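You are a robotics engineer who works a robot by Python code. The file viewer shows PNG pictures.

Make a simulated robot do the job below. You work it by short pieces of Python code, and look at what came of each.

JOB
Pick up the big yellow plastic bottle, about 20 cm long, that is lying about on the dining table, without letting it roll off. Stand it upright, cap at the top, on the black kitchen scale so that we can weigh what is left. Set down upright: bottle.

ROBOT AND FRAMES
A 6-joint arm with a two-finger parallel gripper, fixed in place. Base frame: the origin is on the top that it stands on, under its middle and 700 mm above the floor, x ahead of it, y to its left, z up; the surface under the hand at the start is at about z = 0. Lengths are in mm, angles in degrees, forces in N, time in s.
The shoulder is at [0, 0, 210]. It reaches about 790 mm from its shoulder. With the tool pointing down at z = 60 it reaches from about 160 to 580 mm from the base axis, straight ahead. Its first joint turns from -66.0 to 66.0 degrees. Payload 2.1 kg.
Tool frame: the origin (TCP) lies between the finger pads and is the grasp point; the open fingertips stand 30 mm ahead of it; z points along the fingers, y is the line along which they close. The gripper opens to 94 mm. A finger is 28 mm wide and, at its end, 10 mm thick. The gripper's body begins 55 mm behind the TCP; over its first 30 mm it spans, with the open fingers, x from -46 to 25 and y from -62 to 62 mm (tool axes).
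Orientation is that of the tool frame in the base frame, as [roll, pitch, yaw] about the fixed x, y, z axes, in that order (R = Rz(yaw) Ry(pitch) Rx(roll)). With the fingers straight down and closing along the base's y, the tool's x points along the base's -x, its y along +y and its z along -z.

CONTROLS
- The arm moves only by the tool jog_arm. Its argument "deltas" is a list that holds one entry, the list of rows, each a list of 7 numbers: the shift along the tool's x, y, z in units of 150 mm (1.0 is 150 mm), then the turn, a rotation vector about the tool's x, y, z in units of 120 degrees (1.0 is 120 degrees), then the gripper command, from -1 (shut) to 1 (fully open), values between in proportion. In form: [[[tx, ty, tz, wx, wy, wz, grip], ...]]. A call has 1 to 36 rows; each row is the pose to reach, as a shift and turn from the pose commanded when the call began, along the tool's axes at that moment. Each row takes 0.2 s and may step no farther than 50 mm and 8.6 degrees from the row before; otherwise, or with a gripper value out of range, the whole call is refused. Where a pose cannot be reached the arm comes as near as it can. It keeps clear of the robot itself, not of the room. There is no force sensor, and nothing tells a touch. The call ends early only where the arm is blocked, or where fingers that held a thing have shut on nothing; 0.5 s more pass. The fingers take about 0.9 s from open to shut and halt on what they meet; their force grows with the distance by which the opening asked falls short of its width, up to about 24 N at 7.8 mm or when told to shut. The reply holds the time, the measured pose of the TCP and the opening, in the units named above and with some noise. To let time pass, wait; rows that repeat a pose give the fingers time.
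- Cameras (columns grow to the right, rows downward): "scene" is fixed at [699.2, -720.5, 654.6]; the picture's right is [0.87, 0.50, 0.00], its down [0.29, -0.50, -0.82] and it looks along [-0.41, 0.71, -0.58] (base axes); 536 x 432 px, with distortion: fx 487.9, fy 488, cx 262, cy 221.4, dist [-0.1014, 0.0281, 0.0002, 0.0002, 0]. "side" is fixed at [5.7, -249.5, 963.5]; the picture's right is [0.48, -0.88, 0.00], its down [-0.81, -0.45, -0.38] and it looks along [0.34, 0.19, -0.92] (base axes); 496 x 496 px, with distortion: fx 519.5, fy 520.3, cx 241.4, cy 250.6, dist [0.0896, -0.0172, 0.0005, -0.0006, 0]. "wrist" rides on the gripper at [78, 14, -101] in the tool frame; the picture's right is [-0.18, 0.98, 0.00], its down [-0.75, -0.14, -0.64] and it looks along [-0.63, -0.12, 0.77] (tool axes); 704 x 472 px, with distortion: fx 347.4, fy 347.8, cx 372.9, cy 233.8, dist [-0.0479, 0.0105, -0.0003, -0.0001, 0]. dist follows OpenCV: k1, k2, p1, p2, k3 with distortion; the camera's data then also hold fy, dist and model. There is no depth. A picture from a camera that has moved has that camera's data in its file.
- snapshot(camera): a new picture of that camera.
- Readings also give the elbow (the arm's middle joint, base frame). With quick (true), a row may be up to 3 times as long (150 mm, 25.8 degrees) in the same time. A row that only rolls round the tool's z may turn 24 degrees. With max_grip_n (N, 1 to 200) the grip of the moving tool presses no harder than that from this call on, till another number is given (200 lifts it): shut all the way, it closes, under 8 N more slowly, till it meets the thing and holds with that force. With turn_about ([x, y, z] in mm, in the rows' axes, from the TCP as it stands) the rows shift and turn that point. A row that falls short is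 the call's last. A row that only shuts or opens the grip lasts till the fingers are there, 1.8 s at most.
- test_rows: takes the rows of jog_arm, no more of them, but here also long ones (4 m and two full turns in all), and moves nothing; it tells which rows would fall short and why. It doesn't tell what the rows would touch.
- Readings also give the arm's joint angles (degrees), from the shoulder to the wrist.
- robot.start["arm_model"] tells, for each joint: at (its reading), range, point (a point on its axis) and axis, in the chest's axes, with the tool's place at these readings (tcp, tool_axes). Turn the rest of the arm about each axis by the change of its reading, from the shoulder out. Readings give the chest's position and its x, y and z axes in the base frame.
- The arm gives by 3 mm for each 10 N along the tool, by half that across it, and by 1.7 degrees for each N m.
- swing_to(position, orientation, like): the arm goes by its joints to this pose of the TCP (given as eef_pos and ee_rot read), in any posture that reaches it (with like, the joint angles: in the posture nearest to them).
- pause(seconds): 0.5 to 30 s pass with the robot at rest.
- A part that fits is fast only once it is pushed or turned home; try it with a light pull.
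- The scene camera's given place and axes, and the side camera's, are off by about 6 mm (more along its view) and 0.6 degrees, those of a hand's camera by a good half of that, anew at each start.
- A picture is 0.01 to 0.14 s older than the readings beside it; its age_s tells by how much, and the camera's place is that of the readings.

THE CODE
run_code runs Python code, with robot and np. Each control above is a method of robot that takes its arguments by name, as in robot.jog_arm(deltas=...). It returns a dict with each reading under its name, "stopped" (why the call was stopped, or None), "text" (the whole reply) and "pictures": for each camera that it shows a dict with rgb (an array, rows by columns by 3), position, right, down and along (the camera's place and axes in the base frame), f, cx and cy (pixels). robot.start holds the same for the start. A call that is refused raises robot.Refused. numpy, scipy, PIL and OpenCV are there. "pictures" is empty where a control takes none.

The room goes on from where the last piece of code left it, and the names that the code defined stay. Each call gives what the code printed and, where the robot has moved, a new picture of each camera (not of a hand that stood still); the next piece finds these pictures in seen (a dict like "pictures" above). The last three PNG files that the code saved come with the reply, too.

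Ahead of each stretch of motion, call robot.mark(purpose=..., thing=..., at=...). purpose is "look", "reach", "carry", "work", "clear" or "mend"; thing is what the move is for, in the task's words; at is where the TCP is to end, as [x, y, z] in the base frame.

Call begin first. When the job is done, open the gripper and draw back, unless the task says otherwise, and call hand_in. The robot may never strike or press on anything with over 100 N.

Request:
begin()

```text
The code runs in /workdir/runs/start0.
time_s: 0.0
eef_pos: [255.9, -117.0, 378.3]
ee_rot: [-179.9, -0.1, -180.0]
width: 94.0
joint angles: [24.5, -9.2, 0.0, 62.1, 0.0, 90.0, -24.5]
elbow: [-36.5, 18.9, 454.0]
chest position: [0.8, -0.2, 210.2]
chest axes: [[1.0, 0.0, 0.0], [0.0, 1.0, 0.0], [0.0, 0.0, 1.0]]
at 0 s; pictures: scene, wrist, side
```

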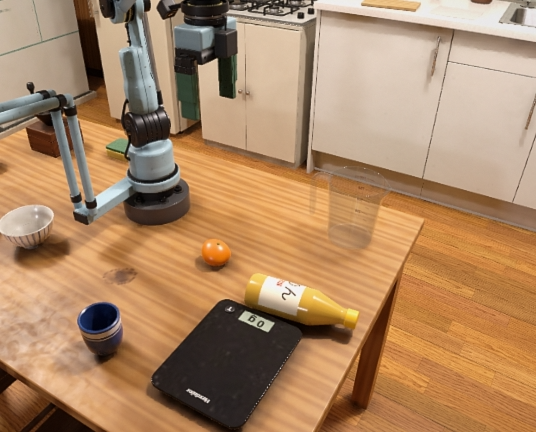

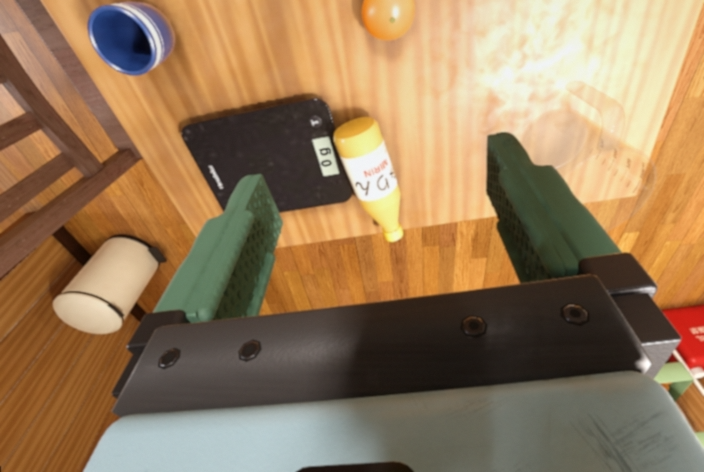

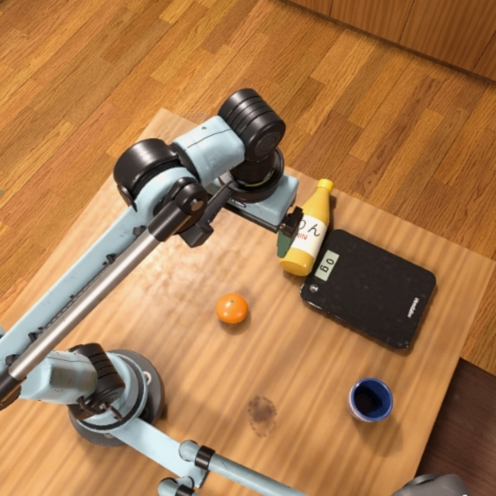

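```python
import cv2, json
from PIL import Image
st=robot.start
print({k:(v if k!='pictures' else None) for k,v in st.items()})
P=st['pictures']
for k,p in P.items():
    print(k,{a:b for a,b in p.items() if a!='rgb'})
def crop(p,box,s,name):
    im=Image.fromarray(np.asarray(p['rgb']).astype(np.uint8)).crop(box)
    im=im.resize((im.width*s,im.height*s),Image.BICUBIC); im.save(name)
crop(P['scene'],(140,220,400,432),4,'a.png')
crop(P['side'],(250,160,450,360),5,'b.png')
crop(P['wrist'],(170,70,430,260),4,'c.png')
```

```text
{'stopped': None, 'text': 'time_s: 0.0\neef_pos: [255.9, -117.0, 378.3]\nee_rot: [-179.9, -0.1, -180.0]\nwidth: 94.0\njoint angles: [24.5, -9.2, 0.0, 62.1, 0.0, 90.0, -24.5]\nelbow: [-36.5, 18.9, 454.0]\nchest position: [0.8, -0.2, 210.2]\nchest axes: [[1.0, 0.0, 0.0], [0.0, 1.0, 0.0], [0.0, 0.0, 1.0]]', 'time_s': 0.0, 'eef_pos': [255.9, -117.0, 378.3], 'ee_rot': [-179.9, -0.1, -180.0], 'width': 94.0, 'joint angles': [24.5, -9.2, 0.0, 62.1, 0.0, 90.0, -24.5], 'elbow': [-36.5, 18.9, 454.0], 'chest position': [0.8, -0.2, 210.2], 'chest axes': [[1.0, 0.0, 0.0], [0.0, 1.0, 0.0], [0.0, 0.0, 1.0]], 'pictures': None, 'arm_model': {'at': [24.45, -9.19, 0.0, 62.11, 0.02, 89.97, -24.47], 'range': [[-64.0, 64.0], [-52.0, 84.0], [0.0, 0.0], [28.0, 167.0], [-164.0, 164.0], [-115.0, 115.0], [-172.0, 172.0]], 'point': [[0.0, 0.0, -110.0], [0.0, 0.0, 0.0], [-10.9, 5.0, 74.0], [-36.3, 16.5, 246.8], [164.8, -74.9, 363.7], [255.8, -116.3, 363.7], [255.9, -116.3, 302.7]], 'axis': [[0.0, 0.0, -1.0], [0.0, 0.0, 0.0], [0.0, 0.0, 0.0], [0.0, 0.0, 0.0], [0.9103, -0.414, 0.0], [0.414, 0.9103, 0.0003], [0.0005, 0.0001, -1.0]], 'slides': [False, False, False, False, False, False, False], 'tcp': [255.9, -116.3, 167.7], 'tool_axes': [[-1.0, -0.0002, -0.0005], [-0.0002, 1.0, 0.0001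], [0.0005, 0.0001, -1.0]]}}
scene {'position': array([ 699.2, -720.5,  654.6]), 'right': array([0.8664, 0.4993, 0.    ]), 'down': array([ 0.2891, -0.5017, -0.8153]), 'along': array([-0.4071,  0.7064, -0.579 ]), 'f': 487.9, 'cx': 262.0, 'cy': 221.4, 'fy': 488.0, 'dist': array([-0.1014,  0.0281,  0.0002,  0.0002,  0.    ]), 'model': 'radial', 'age_s': 0.123}
wrist {'position': array([ 177.5, -100.7,  479.1]), 'right': array([1.848e-01, 9.827e-01, 2.000e-04]), 'down': array([ 0.7533, -0.1418,  0.6422]), 'along': array([ 0.6312, -0.1184, -0.7666]), 'f': 347.4, 'cx': 372.9, 'cy': 233.8, 'fy': 347.8, 'dist': array([-0.0479,  0.0105, -0.0003, -0.0001,  0.    ]), 'model': 'radial', 'age_s': 0.031}
side {'position': array([   5.7, -249.5,  963.5]), 'right': array([ 0.4839, -0.8751,  0.    ]), 'down': array([-0.8079, -0.4467, -0.3843]), 'along': array([ 0.3363,  0.186 , -0.9232]), 'f': 519.5, 'cx': 241.4, 'cy': 250.6, 'fy': 520.3, 'dist': array([ 0.0896, -0.0172,  0.0005, -0.0006,  0.    ]), 'model': 'radial', 'age_s': 0.063}
at 0 s; pictures: a.png, b.png, c.png
```

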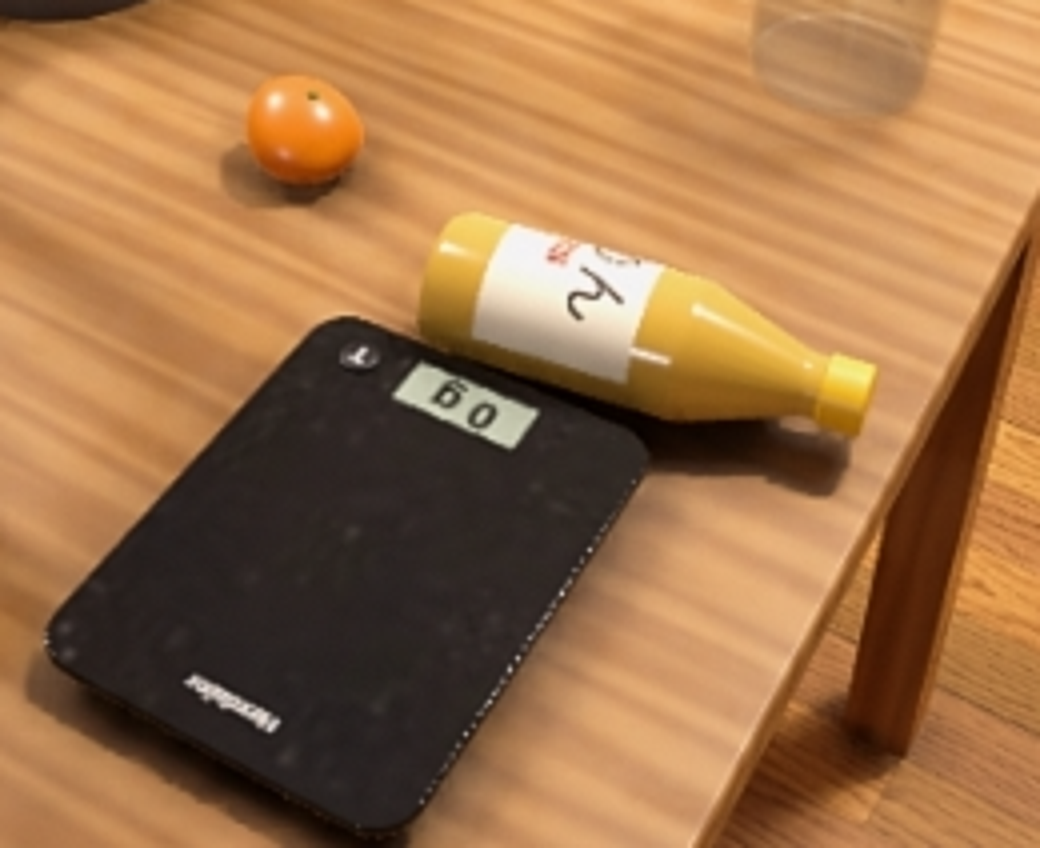

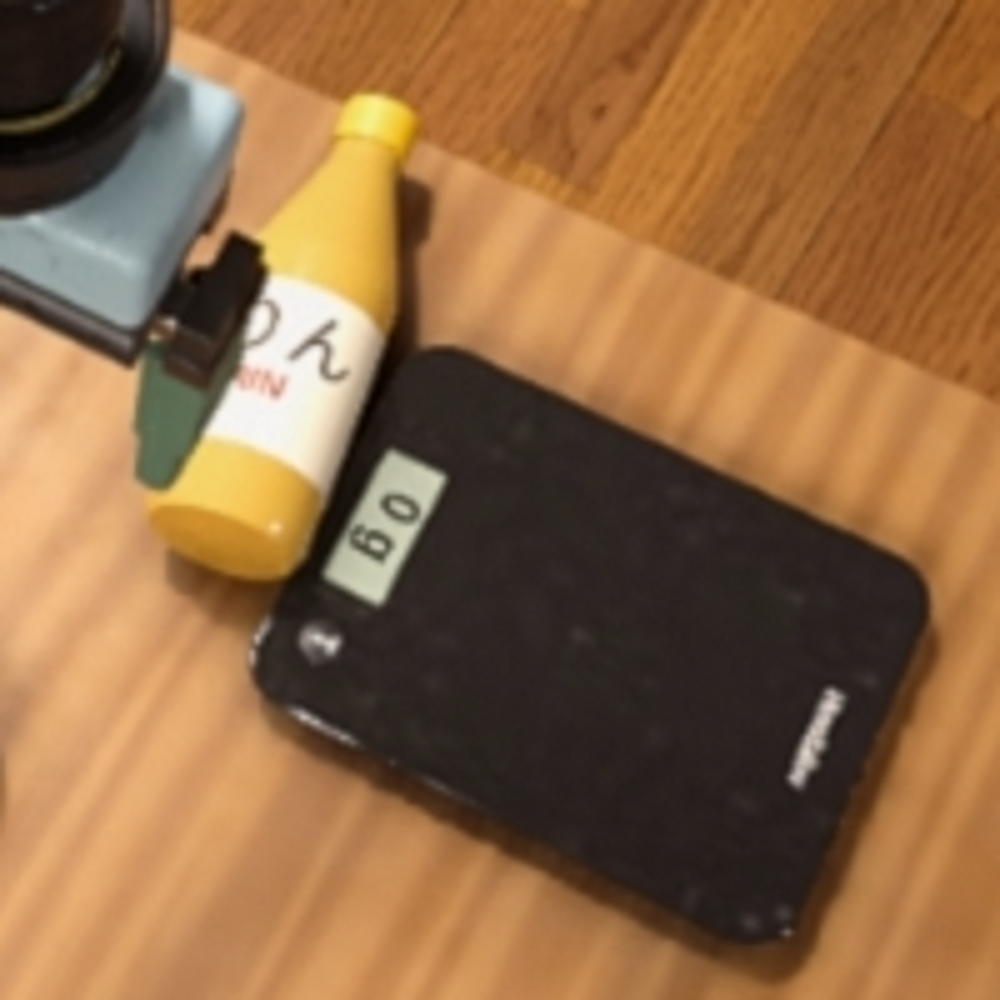

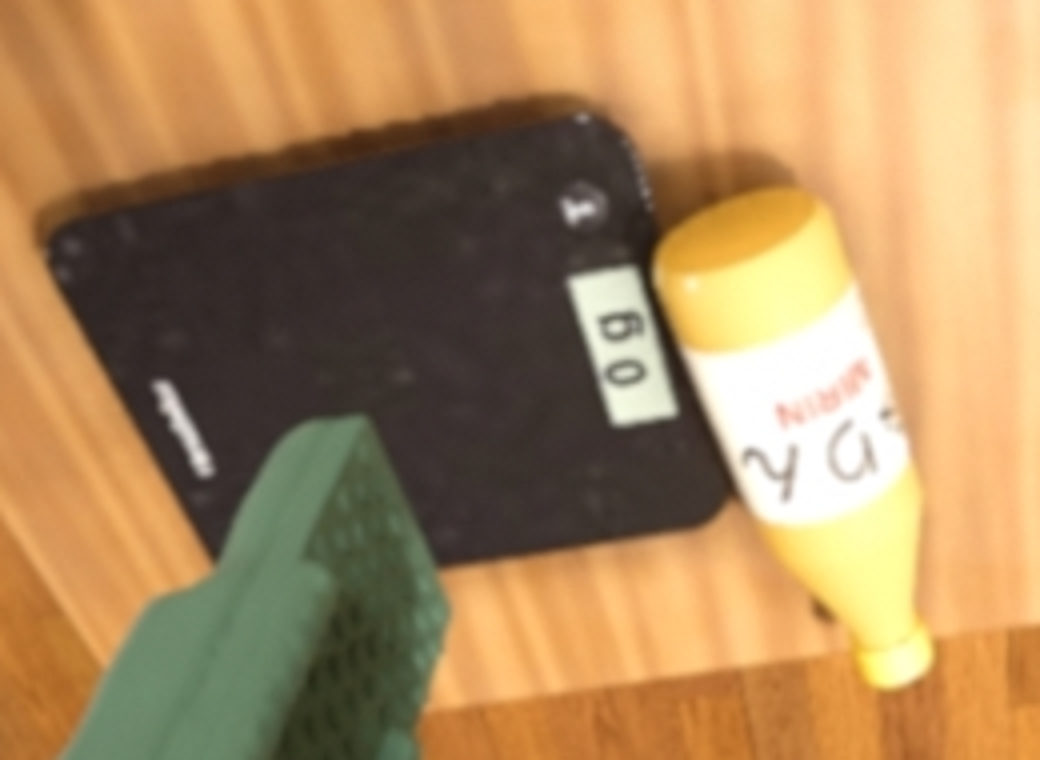

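```python
from scipy.spatial.transform import Rotation as Rot
def KK(p): return np.array([[p['f'],0,p['cx']],[0,p['fy'],p['cy']],[0,0,1.]])
def RC(p):
    M=np.array([p['right'],p['down'],p['along']]); u,s,v=np.linalg.svd(M); return u@v
def ray(p,uv):
    x=cv2.undistortPoints(np.array([[uv]],float),KK(p),np.array(p['dist']))[0,0]
    d=RC(p).T@np.array([x[0],x[1],1]); return np.array(p['position'],float),d/np.linalg.norm(d)
def proj(p,X):
    X=np.atleast_2d(np.array(X,float)); Y=(X-p['position'])@RC(p).T
    return cv2.projectPoints(Y,np.zeros(3),np.zeros(3),KK(p),np.array(p['dist']))[0][:,0]
def onz(p,uv,z):
    o,d=ray(p,uv); return o+d*(z-o[2])/d[2]
def tri(obs):
    A=np.zeros((3,3));b=np.zeros(3);rs=[ray(p,uv) for p,uv in obs]
    for o,d in rs:
        M=np.eye(3)-np.outer(d,d);A+=M;b+=M@o
    X=np.linalg.solve(A,b)
    return X.round(1),[round(float(np.linalg.norm(np.cross(X-o,d))),1) for o,d in rs]
sc=lambda x,y:(P['scene'],(140+x/4-.5,220+y/4-.5))
sd=lambda x,y:(P['side'],(250+x/5-.5,160+y/5-.5))
wr=lambda x,y:(P['wrist'],(170+x/4-.5,70+y/4-.5))
F={'button':[sc(359,356),sd(319,641),wr(582,207)],
'd1':[sc(420,363),sd(324,579),wr(637,266)],
'd2':[sc(539,408),sd(391,449),wr(678,416)],
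'd3':[sc(514,449),sd(447,475),wr(614,426)],
'd4':[sc(391,398),sd(381,605),wr(568,278)],
'logo':[sc(232,703),sd(815,737),wr(183,428)],
'spot':[sc(352,533),sd(582,635),wr(402,376)],
'cap':[sc(846,395),sd(377,128),wr(895,660)],
'orange':[sc(304,129),(P['side'],(232,309)),(P['wrist'],(388,13))]}
for k,v in F.items(): print(k,tri(v),tri(v[:2]),tri([v[0],v[2]]))
for n,c in [('scene',[sc(335,305),sc(660,440),sc(390,855),sc(30,645)]),('side',[sd(235,680),sd(430,330),sd(945,580),sd(775,965)])]:
    print(n,[onz(*x,25).round() for x in c])
print(onz(*sd(220,540),32),onz(*wr(740,232),32))
print('table edge',onz(*sc(1035,200),0),onz(*sc(695,840),0),onz(*sd(170,30),0),onz(*sd(995,400),0),onz(*wr(1035,620),0),onz(*wr(430,712),0))
```

```text
button (array([ 343.2, -214.5,   26.7]), [2.6, 3.7, 3.8]) (array([ 343.9, -217.8,   30.8]), [1.3, 1.3]) (array([ 341.2, -212.5,   24.6]), [2.1, 2.1])
d1 (array([ 367.8, -203.5,   24.5]), [2.2, 4.7, 4.9]) (array([ 368.4, -207.8,   29.6]), [0.3, 0.3]) (array([ 365.9, -200.4,   22.4]), [2.3, 2.3])
d2 (array([ 427.5, -203.1,   27. ]), [1.9, 4.8, 4.6]) (array([ 428. , -207.3,   32.3]), [0.3, 0.3]) (array([ 425.6, -200. ,   24.8]), [1.7, 1.7])
d3 (array([ 428.7, -227.4,   25.1]), [1.7, 4.4, 4.0]) (array([ 429.4, -230.9,   30.2]), [0.6, 0.6]) (array([ 426.7, -224.8,   23. ]), [1.2, 1.2])
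d4 (array([ 368.1, -227.8,   24.7]), [2.4, 4.5, 4.5]) (array([ 368.9, -231.7,   29.8]), [0.9, 0.9]) (array([ 365.9, -225.1,   22.4]), [2.0, 2.0])
logo (array([ 399.2, -389.8,   23.8]), [2.2, 4.5, 4.2]) (array([ 400. , -392.5,   29.9]), [0.5, 0.5]) (array([ 396.9, -387.6,   21.5]), [1.6, 1.6])
spot (array([ 394. , -299.1,   24.3]), [2.2, 4.6, 4.3]) (array([ 394.8, -302.5,   30. ]), [0.7, 0.7]) (array([ 391.7, -296.6,   22. ]), [1.7, 1.7])
cap (array([ 545. , -140.2,   41.5]), [4.3, 3.8, 4.6]) (array([ 544.3, -144.4,   44.9]), [2.6, 2.6]) (array([ 543.4, -138.1,   39.6]), [3.7, 3.7])
orange (array([234.1, -99.1,  31.4]), [1.7, 4.0, 4.9]) (array([ 234.1, -103. ,   34.2]), [0.7, 0.7]) (array([233.3, -96.2,  30.2]), [2.8, 2.8])
scene [array([ 313., -193.,   25.]), array([ 478., -192.,   25.]), array([ 482., -413.,   25.]), array([ 315., -409.,   25.])]
side [array([ 318., -196.,   25.]), array([ 486., -198.,   25.]), array([ 484., -412.,   25.]), array([ 316., -411.,   25.])]
[ 362.6856018  -166.07331509   32.        ] [ 358.49484545 -159.72053634   32.        ]
table edge [566.01240747  70.06464606   0.        ] [ 566.85760902 -340.53305375    0.        ] [ 5.73639931e+02 -3.88659920e+01 -1.13686838e-13] [ 578.33376905 -406.42405812    0.        ] [569.04914021 -74.954675     0.        ] [ 571.6420056  -356.89617752    0.        ]
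at 0 s; pictures: none, as the robot has not moved
```

```python
def avg(cam,n=6):
    L=[]
    for i in range(n):
        r=robot.snapshot(camera=cam); p=r['pictures'][cam]; L.append(p)
    q=dict(L[-1]); q['rgb']=np.mean([np.asarray(p['rgb'],float) for p in L],0)
    for k in ['position','right','down','along']: q[k]=np.mean([p[k] for p in L],0)
    return q
A0={c:avg(c) for c in ['scene','side','wrist']}
print({k:v for k,v in A0['wrist'].items() if k!='rgb'})
def crop(p,box,s,name,gam=1):
    a=(255*(np.asarray(p['rgb'],float)/255)**gam).clip(0,255).astype(np.uint8)
    im=Image.fromarray(a).crop(box)
    im=im.resize((im.width*s,im.height*s),Image.LANCZOS)
    if name: im.save(name)
    return im
crop(A0['scene'],(140,250,380,432),5,'a.png',.6)
crop(A0['side'],(265,170,365,310),8,'b.png',.6)
crop(A0['scene'],(140,0,280,140),7,'c.png',.6)
```

```text
{'position': array([ 177.5, -100.7,  479.1]), 'right': array([1.848e-01, 9.827e-01, 2.000e-04]), 'down': array([ 0.7533, -0.1418,  0.6422]), 'along': array([ 0.6312, -0.1184, -0.7666]), 'f': 347.4, 'cx': 372.9, 'cy': 233.8, 'fy': 347.8, 'dist': array([-0.0479,  0.0105, -0.0003, -0.0001,  0.    ]), 'model': 'radial', 'age_s': 0.031}
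at 0 s; pictures: a.png, b.png, c.png
```

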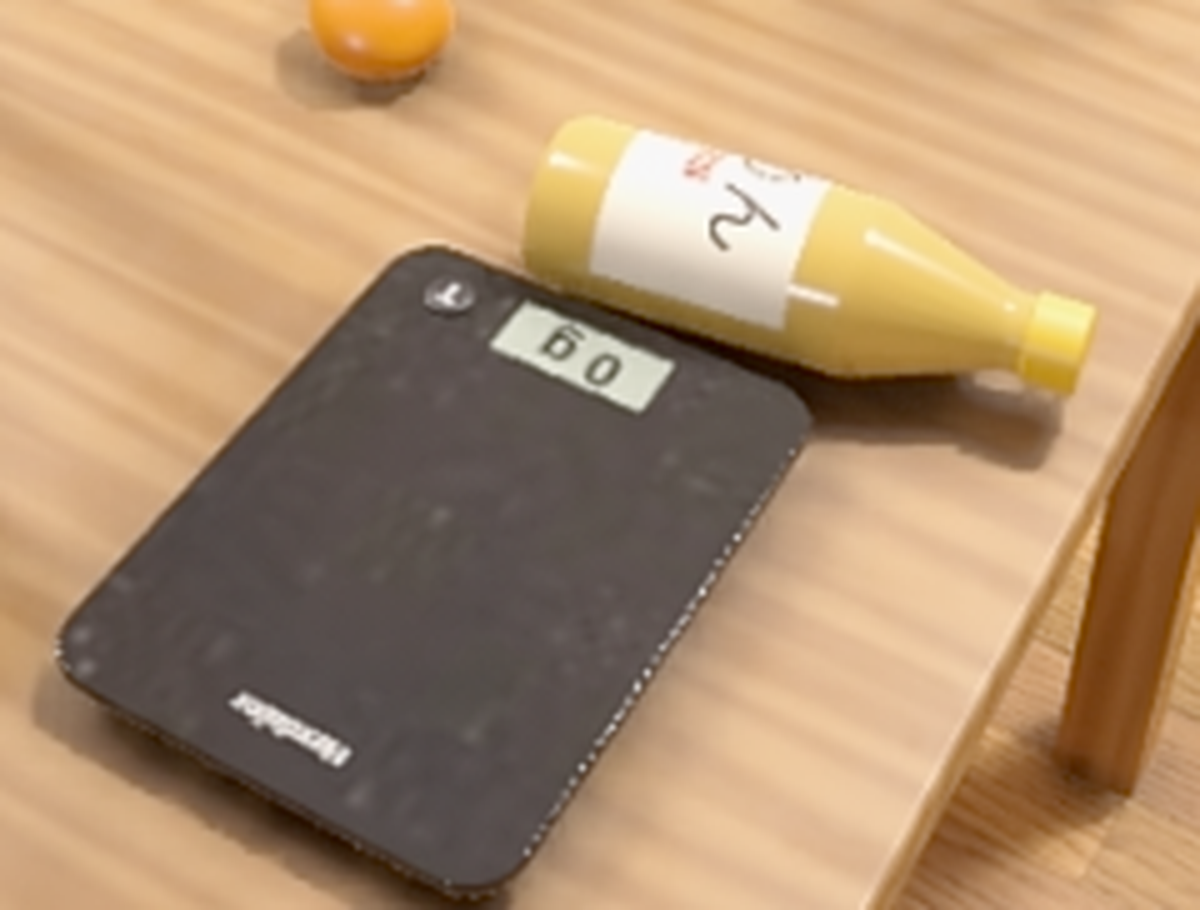

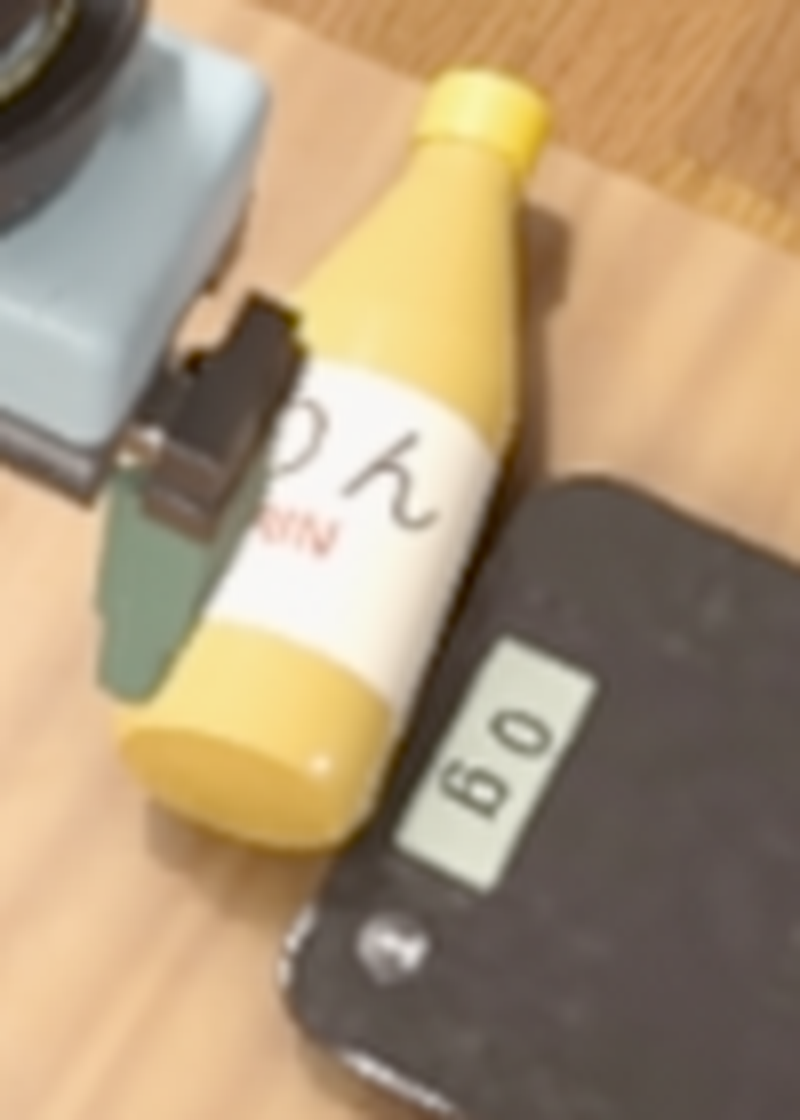

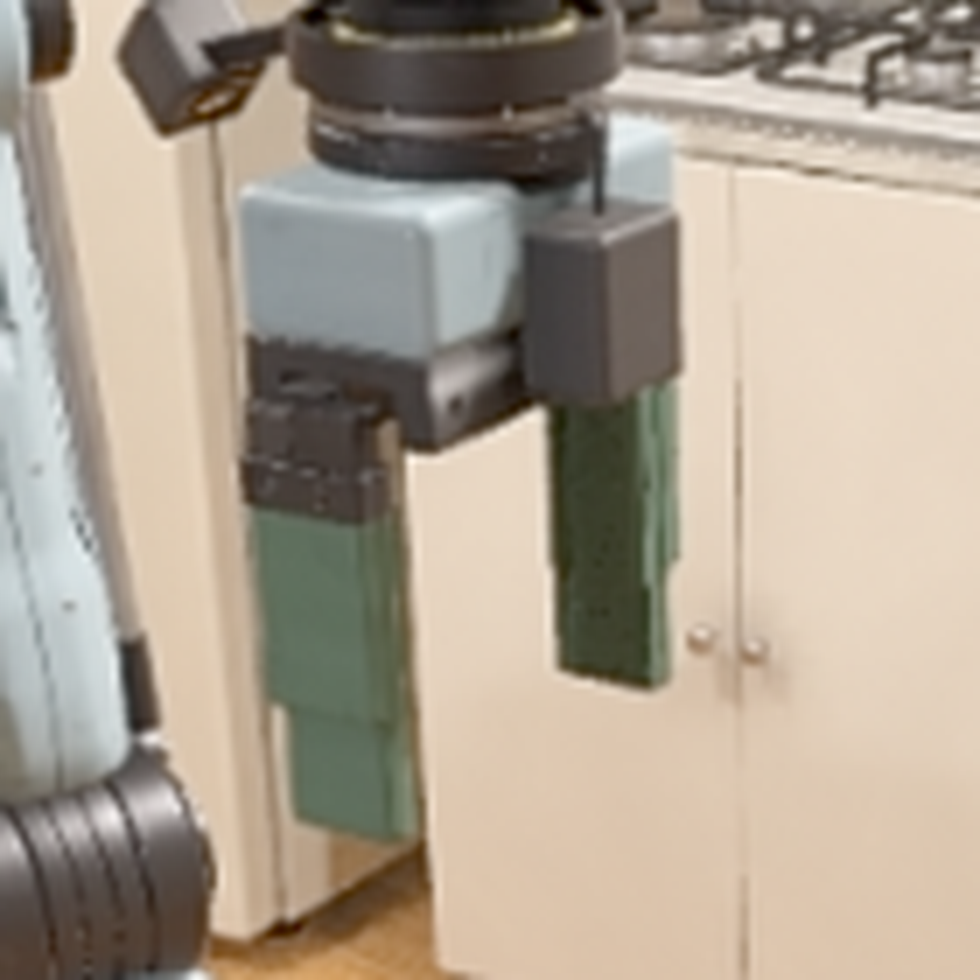

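```python
T0=np.array([255.9,-116.6,378.0])
obsf=[((297,822),(-1,-57)),((395,840),(1,-57)),((415,832),(1,-47)),((560,668),(-1,47)),((650,688),(1,47)),((668,680),(1,57))]
for uv,(sx,y) in obsf:
    u=(140+uv[0]/7-.5,uv[1]/7-.5)
    print(np.round(u,1),proj(A0['scene'],T0+[sx*12,y,-30]).round(1),(onz(A0['scene'],u,348)-T0).round(1))
for sx in(-1,1):
  for y in(-57,-47,47,57): print(sx,y,proj(A0['wrist'],T0+[sx*12,y,-30]).round(1),proj(A0['side'],T0+[sx*12,y,-30]).round(1))
a=crop(A0['wrist'],(200,160,300,260),7,None,.7);b=crop(A0['wrist'],(470,120,570,220),7,None,.7)
im=Image.new('RGB',(1400,700));im.paste(a,(0,0));im.paste(b,(700,0));im.save('a.png')
crop(A0['wrist'],(300,100,420,250),7,'b.png',1.3)
a=crop(A0['scene'],(110,150,210,250),7,None,.7);b=crop(A0['side'],(65,345,175,455),7,None,.7)
im=Image.new('RGB',(1470,770));im.paste(a,(0,0));im.paste(b,(700,0));im.save('c.png')
```

```text
[181.9 116.9] [[183.5 120.5]] [-22.7 -47.2 -30. ]
[195.9 119.5] [[196.  123.6]] [  2.6 -44.5 -30. ]
[198.8 118.4] [[199.9 121.3]] [  3.9 -38.8 -30. ]
[219.5  94.9] [[221.1  98.8]] [-24.6  60.8 -30. ]
[232.4  97.8] [[233.  101.4]] [  2.1  60.3 -30. ]
[234.9  96.6] [[236.2  99.5]] [  3.1  67.  -30. ]
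-1 -57 [[237.4 179.3]] [[279.7 258.6]]
-1 -47 [[258.7 175.5]] [[272.8 255.1]]
-1 47 [[479.2 137.8]] [[209.3 222.9]]
-1 57 [[504.4 133.7]] [[202.7 219.6]]
1 -57 [[258.6 221.8]] [[288.3 243.5]]
1 -47 [[278.2 218.7]] [[281.4 240. ]]
1 47 [[479.  187.7]] [[218.4 208.6]]
1 57 [[501.8 184.2]] [[211.9 205.3]]
at 0 s; pictures: a.png, b.png, c.png
```

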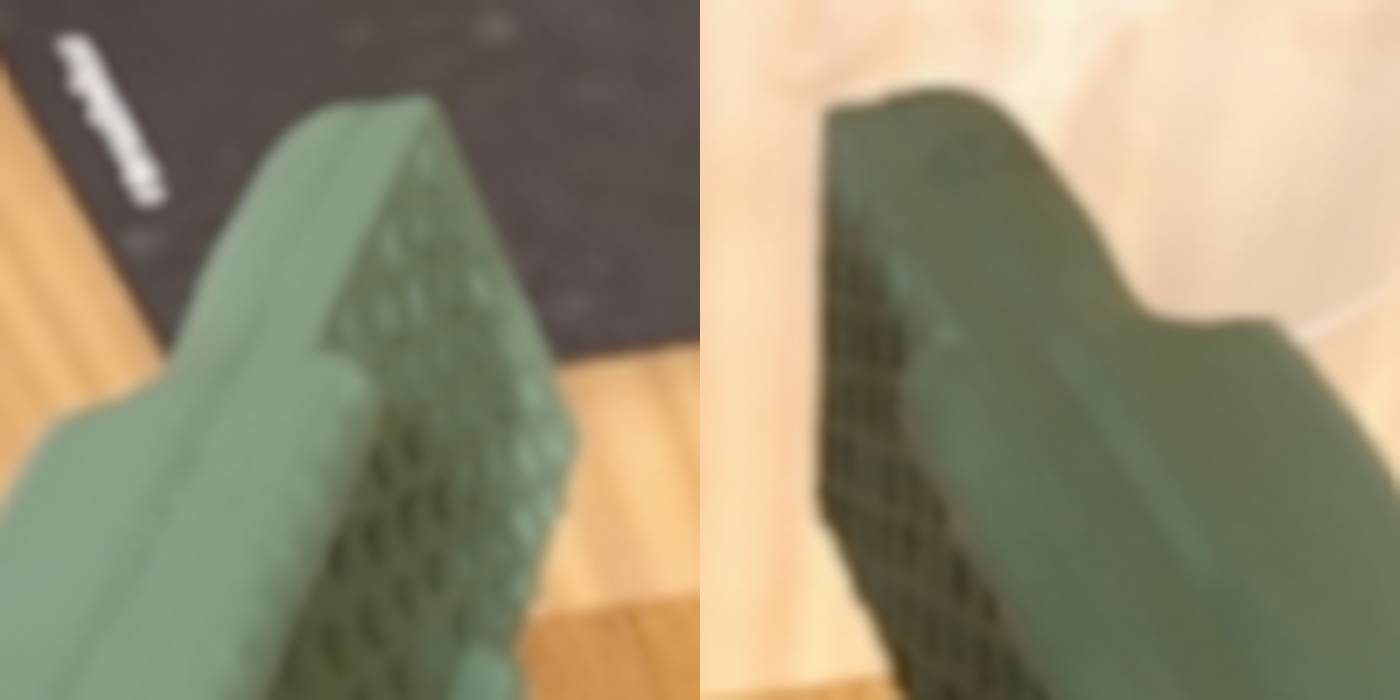

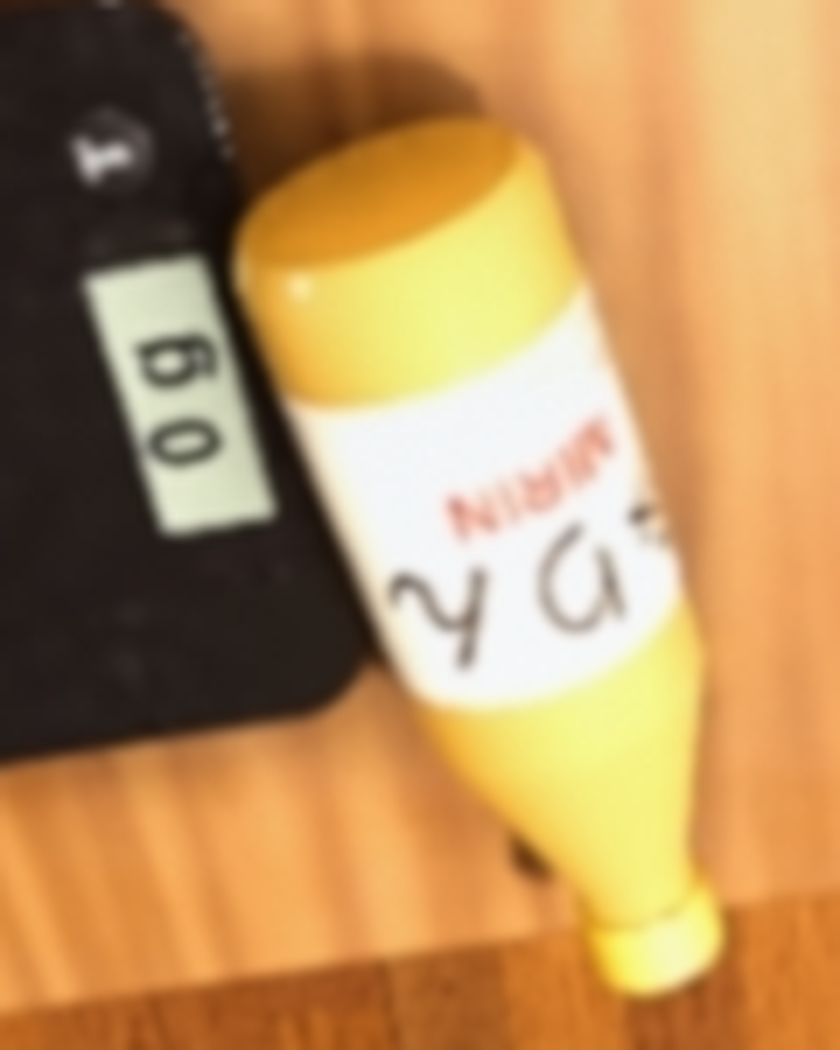

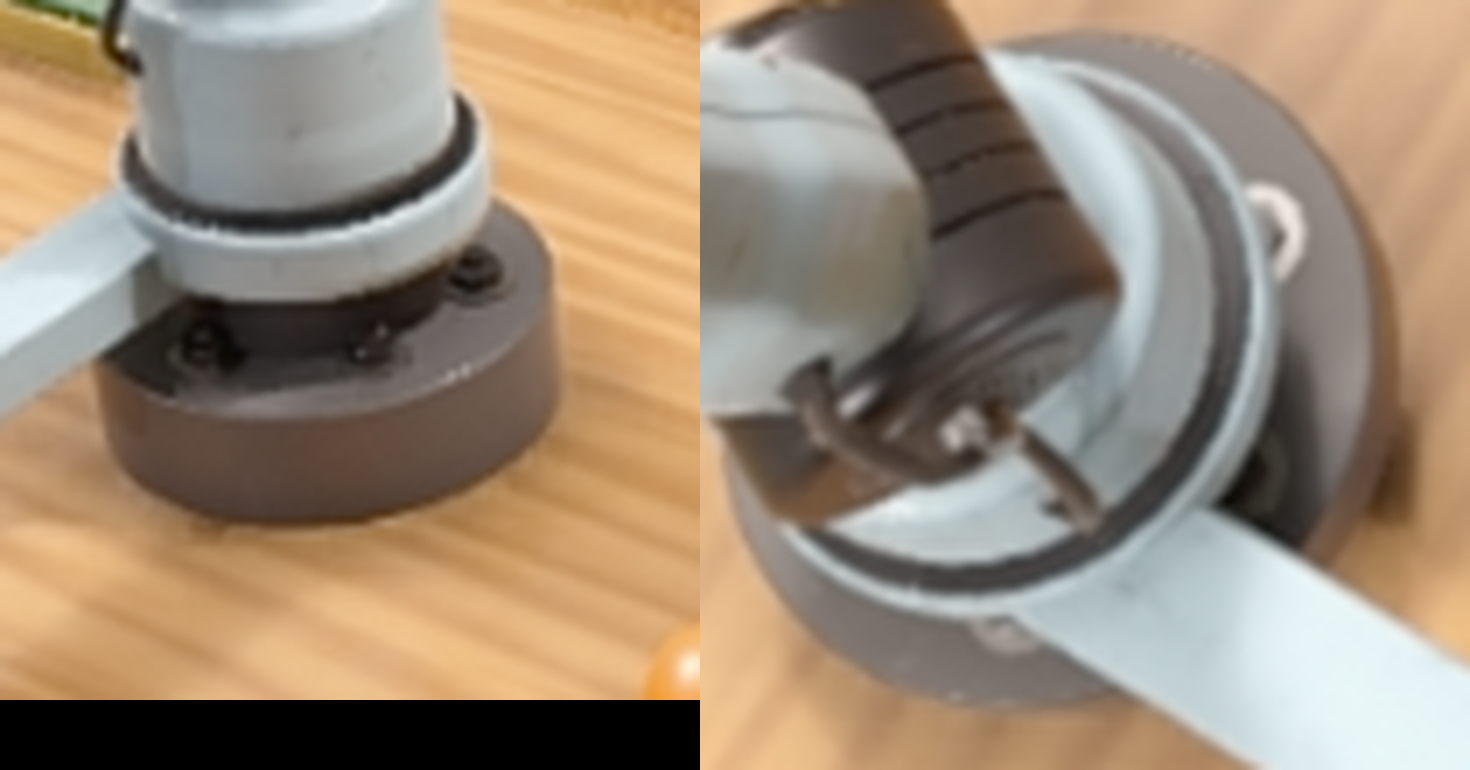

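```python
from scipy.optimize import least_squares
def cc(x0,y0,s): return lambda x,y:(x0+x/s-.5,y0+y/s-.5)
R0=Rot.from_euler('xyz',[180,0,180],degrees=True).as_matrix()
def corr(p,c):
    q=dict(p); M=RC(p)
    q['position']=np.array(p['position'])+M.T@c[:3]
    M2=Rot.from_rotvec(np.radians(c[3:])).as_matrix().T@M
    q['right'],q['down'],q['along']=M2
    return q
views={'scene':('scene',A0['scene']),'side':('side',A0['side']),'w0':('wrist',A0['wrist'])}
top={k:dict(zip(['scene','side','w0'],[o[1] for o in F[k]])) for k in ['button','d1','d2','d3','d4','logo','spot']}
s7=cc(140,0,7);w7a=cc(200,160,7);w7b=cc(370,120,7);s5=cc(140,250,5);d8=cc(265,170,8);w7=cc(300,100,7);sb=cc(110,150,7);db=cc(-35,345,7)
fing=[('scene',s7(*uv),sx,y) for uv,(sx,y) in obsf]+[('w0',w7a(432,95),-1,-47),('w0',w7a(580,430),1,-47),('w0',w7b(825,108),-1,47),('w0',w7b(815,500),1,47),('side',d8(145,705),-1,-57),('side',d8(98,685),-1,-47)]
body={'scene':[s5(640,128),s5(735,153),s5(830,179),s5(590,293),s5(690,329),s5(780,362)],
'side':[d8(400,735),d8(450,605),d8(500,470)],
'w0':[w7(285,400),w7(345,550),w7(410,690),w7(588,285),w7(637,440),w7(685,590)]}
capS={'scene':[s5(1068,296),s5(1050,389)],'side':[d8(420,108),d8(545,145)],'w0':[w7(590,950),w7(718,905)]}
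rings={'l0':{'scene':[s5(590,265),s5(600,205),s5(625,150)],'side':[d8(220,622),d8(310,648),d8(380,695)],'w0':[w7(320,410),w7(440,388),w7(560,320)]},
'l1':{'scene':[s5(783,320),s5(797,260),s5(820,205)],'side':[d8(330,360),d8(410,385),d8(480,437)],'w0':[w7(450,708),w7(560,692),w7(660,632)]}}
baseS={'scene':[s5(524,240),s5(535,175),s5(560,128)],'side':[d8(150,790),d8(220,835),d8(290,852)],'w0':[w7(280,182),w7(370,138),w7(470,116)]}
capT={'scene':[s5(1078,385),s5(1088,345),s5(1097,312)],'side':[d8(460,68),d8(500,74),d8(540,100)],'w0':[w7(625,995),w7(670,990),w7(710,962)]}
foot=[sb(125,468),sb(200,508),sb(300,523),sb(400,508),sb(490,470),sb(550,420)]
def circ_res(p,uv,C,ax,r):
    e1=np.cross(ax,[0.3,0.1,1]);e1/=np.linalg.norm(e1);e2=np.cross(ax,e1)
    t=np.linspace(0,2*np.pi,121);Q=proj(p,C+r*(np.outer(np.cos(t),e1)+np.outer(np.sin(t),e2)))
    out=[]
    for u in uv:
        a=Q[:-1];d=Q[1:]-a;s=(((u-a)*d).sum(1)/(d*d).sum(1)).clip(0,1);v=u-a-s[:,None]*d
        n=np.linalg.norm(v,axis=1);i=n.argmin();out.append(n[i]*np.sign(d[i,0]*v[i,1]-d[i,1]*v[i,0]))
    return out
names=['h','hw','bx','by','yaw','R','Rc','l0','l1','L','Rf','dz']
def unpack(x):
    C={'scene':x[:6],'side':x[6:12],'wrist':x[12:18]}
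    return C,dict(zip(names,x[18:18+len(names)])),x[18+len(names):].reshape(-1,2)
def res(x):
    C,m,pts=unpack(x);V={k:corr(p,C[c]) for k,(c,p) in views.items()};r=[]
    for c,s in [('scene',1),('side',1),('wrist',.6)]: r+=list(C[c]/(s*np.array([3.5,3.5,6,.35,.35,.35])))
    for (k,o),xy in zip(top.items(),pts):
        for v,uv in o.items(): r+=list((proj(V[v],[*xy,m['h']])[0]-uv)/.4)
    for v,uv,sx,y in fing: r+=list((proj(V[v],T0+[sx*m['hw'],y,-30])[0]-uv)/(1.5 if v=='w0' else .8))
    ax=np.array([np.cos(np.radians(m['yaw'])),np.sin(np.radians(m['yaw'])),0]);B=np.array([m['bx'],m['by'],m['R']+m['dz']]);r.append(m['dz']/.5)
    for S,rr in[(body,m['R']),(capS,m['Rc'])]:
        for v,L in S.items():
            for uv in L:
                o,d=ray(V[v],uv);n=np.cross(d,ax);n/=np.linalg.norm(n);r.append((abs((o-B)@n)-rr)/.8)
    for k,S in rings.items():
        for v,L in S.items(): r+=list(np.array(circ_res(V[v],np.array(L),B+ax*m[k],ax,m['R']))/.5)
    for v,L in baseS.items(): r+=list(np.array(circ_res(V[v],np.array(L),B+ax*1.5,ax,m['R']-1.5))/1)
    for v,L in capT.items(): r+=list(np.array(circ_res(V[v],np.array(L),B+ax*m['L'],ax,m['Rc']))/.6)
    r+=list(np.array(circ_res(V['scene'],np.array(foot),np.zeros(3),np.array([0,0,1.]),m['Rf']))/.6)
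    return np.array(r)
x0=np.r_[np.zeros(18),25,12,358,-160,6,32,15,25,100,200,75,0,np.array([tri(F[k])[0][:2] for k in top]).ravel()]
S=least_squares(res,x0,diff_step=None,x_scale=1.0)
C,m,pts=unpack(S.x);sd_=np.sqrt(np.diag(np.linalg.inv(S.jac.T@S.jac)))
print(S.cost,len(S.fun));print({k:v.round(2) for k,v in C.items()});print({k:(round(v,1),round(s,1)) for (k,v),s in zip(m.items(),sd_[18:])});print(dict(zip(top,pts.round(1).tolist())))
V={k:corr(p,C[c]) for k,(c,p) in views.items()}
for uv in [s5(480,260),s5(700,340),s5(770,372),s5(790,470),s5(560,810),s5(300,820),s5(230,430)]: print('sc',onz(V['scene'],uv,m['h']).round(1))
for uv in [d8(325,875),d8(450,640),d8(515,515),d8(720,530),d8(400,1090)]: print('sd',onz(V['side'],uv,m['h']).round(1))
for uv in [w7(232,150),w7(362,630)]: print('w',onz(V['w0'],uv,m['h']).round(1))
print('jug',onz(V['scene'],(350,236),0),'cup',onz(V['scene'],(104,343),0))
```

```text
35.33726252434643 148
{'scene': array([-2.64, -0.62,  2.03, -0.41,  0.39, -0.23]), 'side': array([-3.46,  0.99,  0.52, -0.03, -0.09,  0.1 ]), 'wrist': array([-2.46, -0.57,  1.43, -0.1 ,  0.06, -0.09])}
{'h': (np.float64(19.0), np.float64(0.7)), 'hw': (np.float64(13.1), np.float64(0.3)), 'bx': (np.float64(356.7), np.float64(1.0)), 'by': (np.float64(-163.0), np.float64(0.9)), 'yaw': (np.float64(7.4), np.float64(0.2)), 'R': (np.float64(32.4), np.float64(0.2)), 'Rc': (np.float64(16.0), np.float64(0.3)), 'l0': (np.float64(28.4), np.float64(0.7)), 'l1': (np.float64(101.1), np.float64(0.7)), 'L': (np.float64(200.4), np.float64(0.9)), 'Rf': (np.float64(77.1), np.float64(1.4)), 'dz': (np.float64(0.0), np.float64(0.5))}
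{'button': [345.0, -213.9], 'd1': [369.5, -202.6], 'd2': [429.9, -202.1], 'd3': [430.5, -226.8], 'd4': [369.6, -227.2], 'logo': [400.4, -389.8], 'spot': [395.4, -298.8]}
sc [ 344.5 -193.5   19. ]
sc [ 432.1 -188.    19. ]
sc [ 460.2 -189.    19. ]
sc [ 485.6 -224.6   19. ]
sc [ 484.7 -372.6   19. ]
sc [ 421.2 -413.7   19. ]
sc [ 314.6 -304.4   19. ]
sd [ 353.5 -191.1   19. ]
sd [ 423.2 -191.    19. ]
sd [ 461.3 -190.5   19. ]
sd [ 481.9 -236.5   19. ]
sd [ 314.1 -230.    19. ]
w [ 349.6 -190.9   19. ]
w [ 461.8 -190.5   19. ]
jug [445.02232832 119.98680777   0.        ] cup [ 192.53802322 -377.9344222     0.        ]
at 0 s; pictures: none, as the robot has not moved
```

```python
from scipy.spatial.transform import Slerp
cmd={'p':np.array([255.9,-116.3,377.7]),'R':R0.copy(),'w':94.}
def g(w): return float(np.clip(w/47-1,-1,1))
def rows_of(path):
    return [[*map(float,cmd['R'].T@(p-cmd['p'])/150),*map(float,np.degrees(Rot.from_matrix(cmd['R'].T@R).as_rotvec())/120),g(w)] for p,R,w in path]
def seg(a,b,n,ease=True):
    s=Slerp([0,1],Rot.from_matrix([a[1],b[1]]));out=[]
    for i in range(1,n+1):
        t=i/n;t=.5-.5*np.cos(np.pi*t) if ease else t
        out.append((a[0]+(b[0]-a[0])*t,s(t).as_matrix(),a[2]+(b[2]-a[2])*t))
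    return out
def now(): return (cmd['p'].copy(),cmd['R'].copy(),cmd['w'])
def go(path,**k):
    r=robot.jog_arm(deltas=[rows_of(path)],**k)
    cmd['p'],cmd['R'],cmd['w']=path[-1][0].copy(),path[-1][1].copy(),path[-1][2]
    print(r['text']);print('stopped',r['stopped'],'cmd',cmd['p'].round(1),Rot.from_matrix(cmd['R']).as_euler('xyz',degrees=True).round(1))
    return r
def ik(p,R):
    W=p-196*R[:,2];r=np.hypot(*W[:2]);u=np.array([W[0]/r,W[1]/r,0]);a=r-100;b=W[2]-210
    hh=np.degrees(np.arccos(np.hypot(a,b)/500));e=np.degrees(np.arctan2(b,a))
    return np.round([-np.degrees(np.arctan2(W[1],W[0])),90-e-hh,90-e+hh,np.degrees(np.arctan2(R[:,2]@np.cross([0,0,1],u),-R[2,2])),np.degrees(np.arccos(R[:,2]@u))],1)
def grasp(m,s=88,al=21,rho=13,zc=16):
    a=np.array([np.cos(np.radians(m['yaw'])),np.sin(np.radians(m['yaw'])),0]);n=np.cross([0,0,1],a)
    al,rho=np.radians([al,rho]);dn=-np.sin(rho)*n-np.cos(rho)*np.array([0,0,1.])
    z=-np.sin(al)*a+np.cos(al)*dn;y=np.cos(rho)*n-np.sin(rho)*np.array([0,0,1.]);R=np.c_[np.cross(y,z),y,z]
    Cg=np.array([m['bx'],m['by'],m['R']])+s*a
    return Cg-zc*z,R
def place(xy,h,s=88,al=21,head=-28,zc=16):
    al,hd=np.radians([al,head]);u=np.array([np.cos(hd),np.sin(hd),0]);z=np.cos(al)*u-np.sin(al)*np.array([0,0,1.]);y=np.cross([0,0,1],u)
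    return np.array([*xy,h+s])-zc*z,np.c_[np.cross(y,z),y,z]
pg,Rg=grasp(m);pp,Rp=place((399,-308),19)
print(pg,ik(pg,Rg),ik(pg-75*Rg[:,2],Rg),pp,ik(pp,Rp),ik(cmd['p'],cmd['R']))
for w in(80,64):
    print(w,[(pg+Rg@[sx*13.5,sy*(w/2+t),30]).round(1).tolist() for sx in(-1,1) for sy in(-1,1) for t in(0,10)])
t=robot.test_rows(deltas=[rows_of([(pg-75*Rg[:,2],Rg,80),(pg,Rg,80),(pg+[0,10,90],Rg,80),(pp+[0,0,50],Rp,80),(pp-[0,0,5],Rp,80),(pp-60*Rp[:,2]+[0,0,20],Rp,94)])])
print(t['text'])
```

```text
[ 449.23701628 -147.6621924    46.9508167 ] [ 10.8  55.7 120.1 -18.9 106. ] [  8.3  54.  104.7 -18.2 106.8] [ 385.81115855 -300.98736861  112.73388719] [ 43.8  32.5 162.2  35.4  26.1] [24.4 -9.2 62.1  0.  90. ]
80 [[457.0, -193.4, 23.9], [458.3, -203.1, 26.2], [447.0, -116.1, 5.9], [445.8, -106.4, 3.7], [431.7, -194.5, 33.4], [433.0, -204.1, 35.6], [421.7, -117.2, 15.4], [420.5, -107.5, 13.1]]
64 [[456.0, -185.7, 22.1], [457.3, -195.3, 24.4], [448.0, -123.8, 7.7], [446.8, -114.2, 5.5], [430.7, -186.7, 31.6], [432.0, -196.4, 33.8], [422.7, -124.9, 17.2], [421.5, -115.2, 14.9]]
every row is in reach
at 0 s; pictures: scene, wrist, side
```

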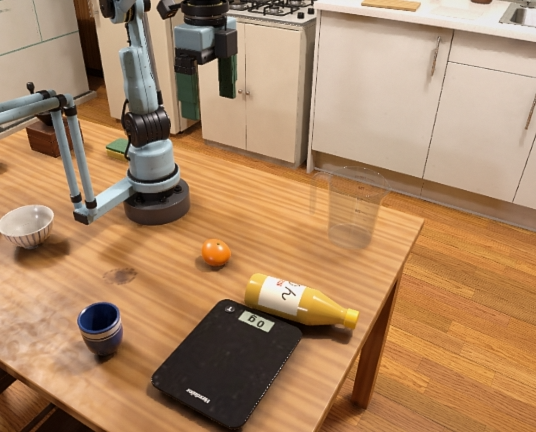

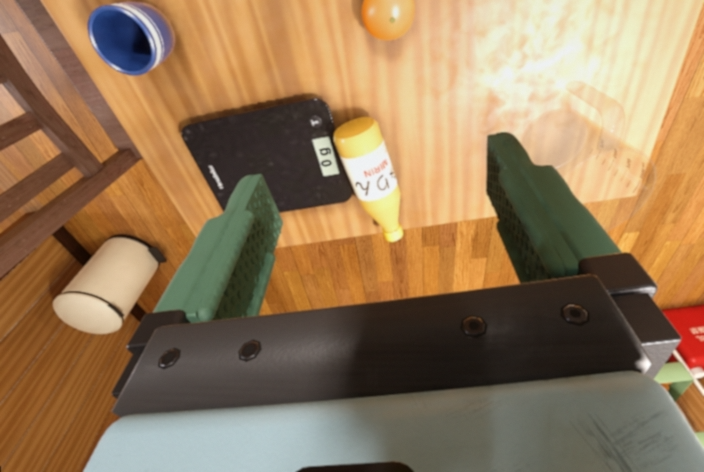

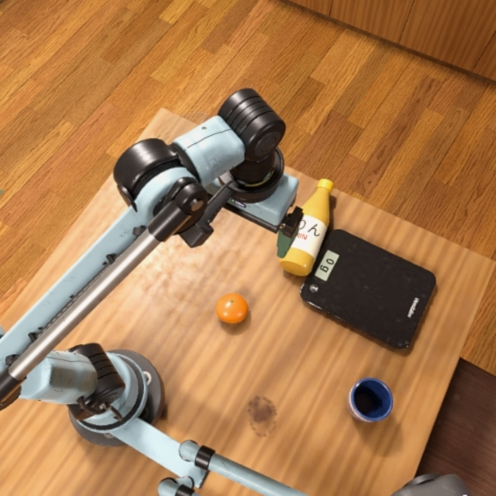

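```python
pre=pg-75*Rg[:,2]
robot.mark(purpose="reach",thing="yellow plastic bottle",at=[float(v) for v in pg.round(1)])
a=now();path=seg(a,(pre,Rg,80.),15)
# bend the path so that it ends along the fingers
ctrl=np.array([470,-118,240.])
n=len(path)
for i in range(n):
    t=.5-.5*np.cos(np.pi*(i+1)/n)
    path[i]=((1-t)**2*a[0]+2*t*(1-t)*ctrl+t*t*pre,path[i][1],path[i][2])
print(max(np.linalg.norm(path[i+1][0]-path[i][0]) for i in range(n-1)))
r1=go(path)
A1={c:avg(c,4) for c in ['scene','side','wrist']}
crop(A1['wrist'],(0,0,704,472),2,'a.png',.9)
```

```text
38.620683278198555
time_s: 3.3
eef_pos: [474.3, -129.2, 115.1]
ee_rot: [-166.3, -20.4, -177.6]
width: 78.9
joint angles: [8.4, 54.1, 0.0, 104.5, -18.0, 106.8, -16.0]
elbow: [199.2, -28.8, 355.0]
joints allow a turn about the tool's z of: [180.0, -150.0]
chest position: [0.8, -0.2, 210.2]
chest axes: [[1.0, 0.0, 0.0], [0.0, 1.0, 0.0], [0.0, 0.0, 1.0]]
stopped None cmd [ 473.9 -128.6  115.2] [-166.1  -20.4 -177.6]
at 3 s; pictures: scene, wrist, side, a.png
```

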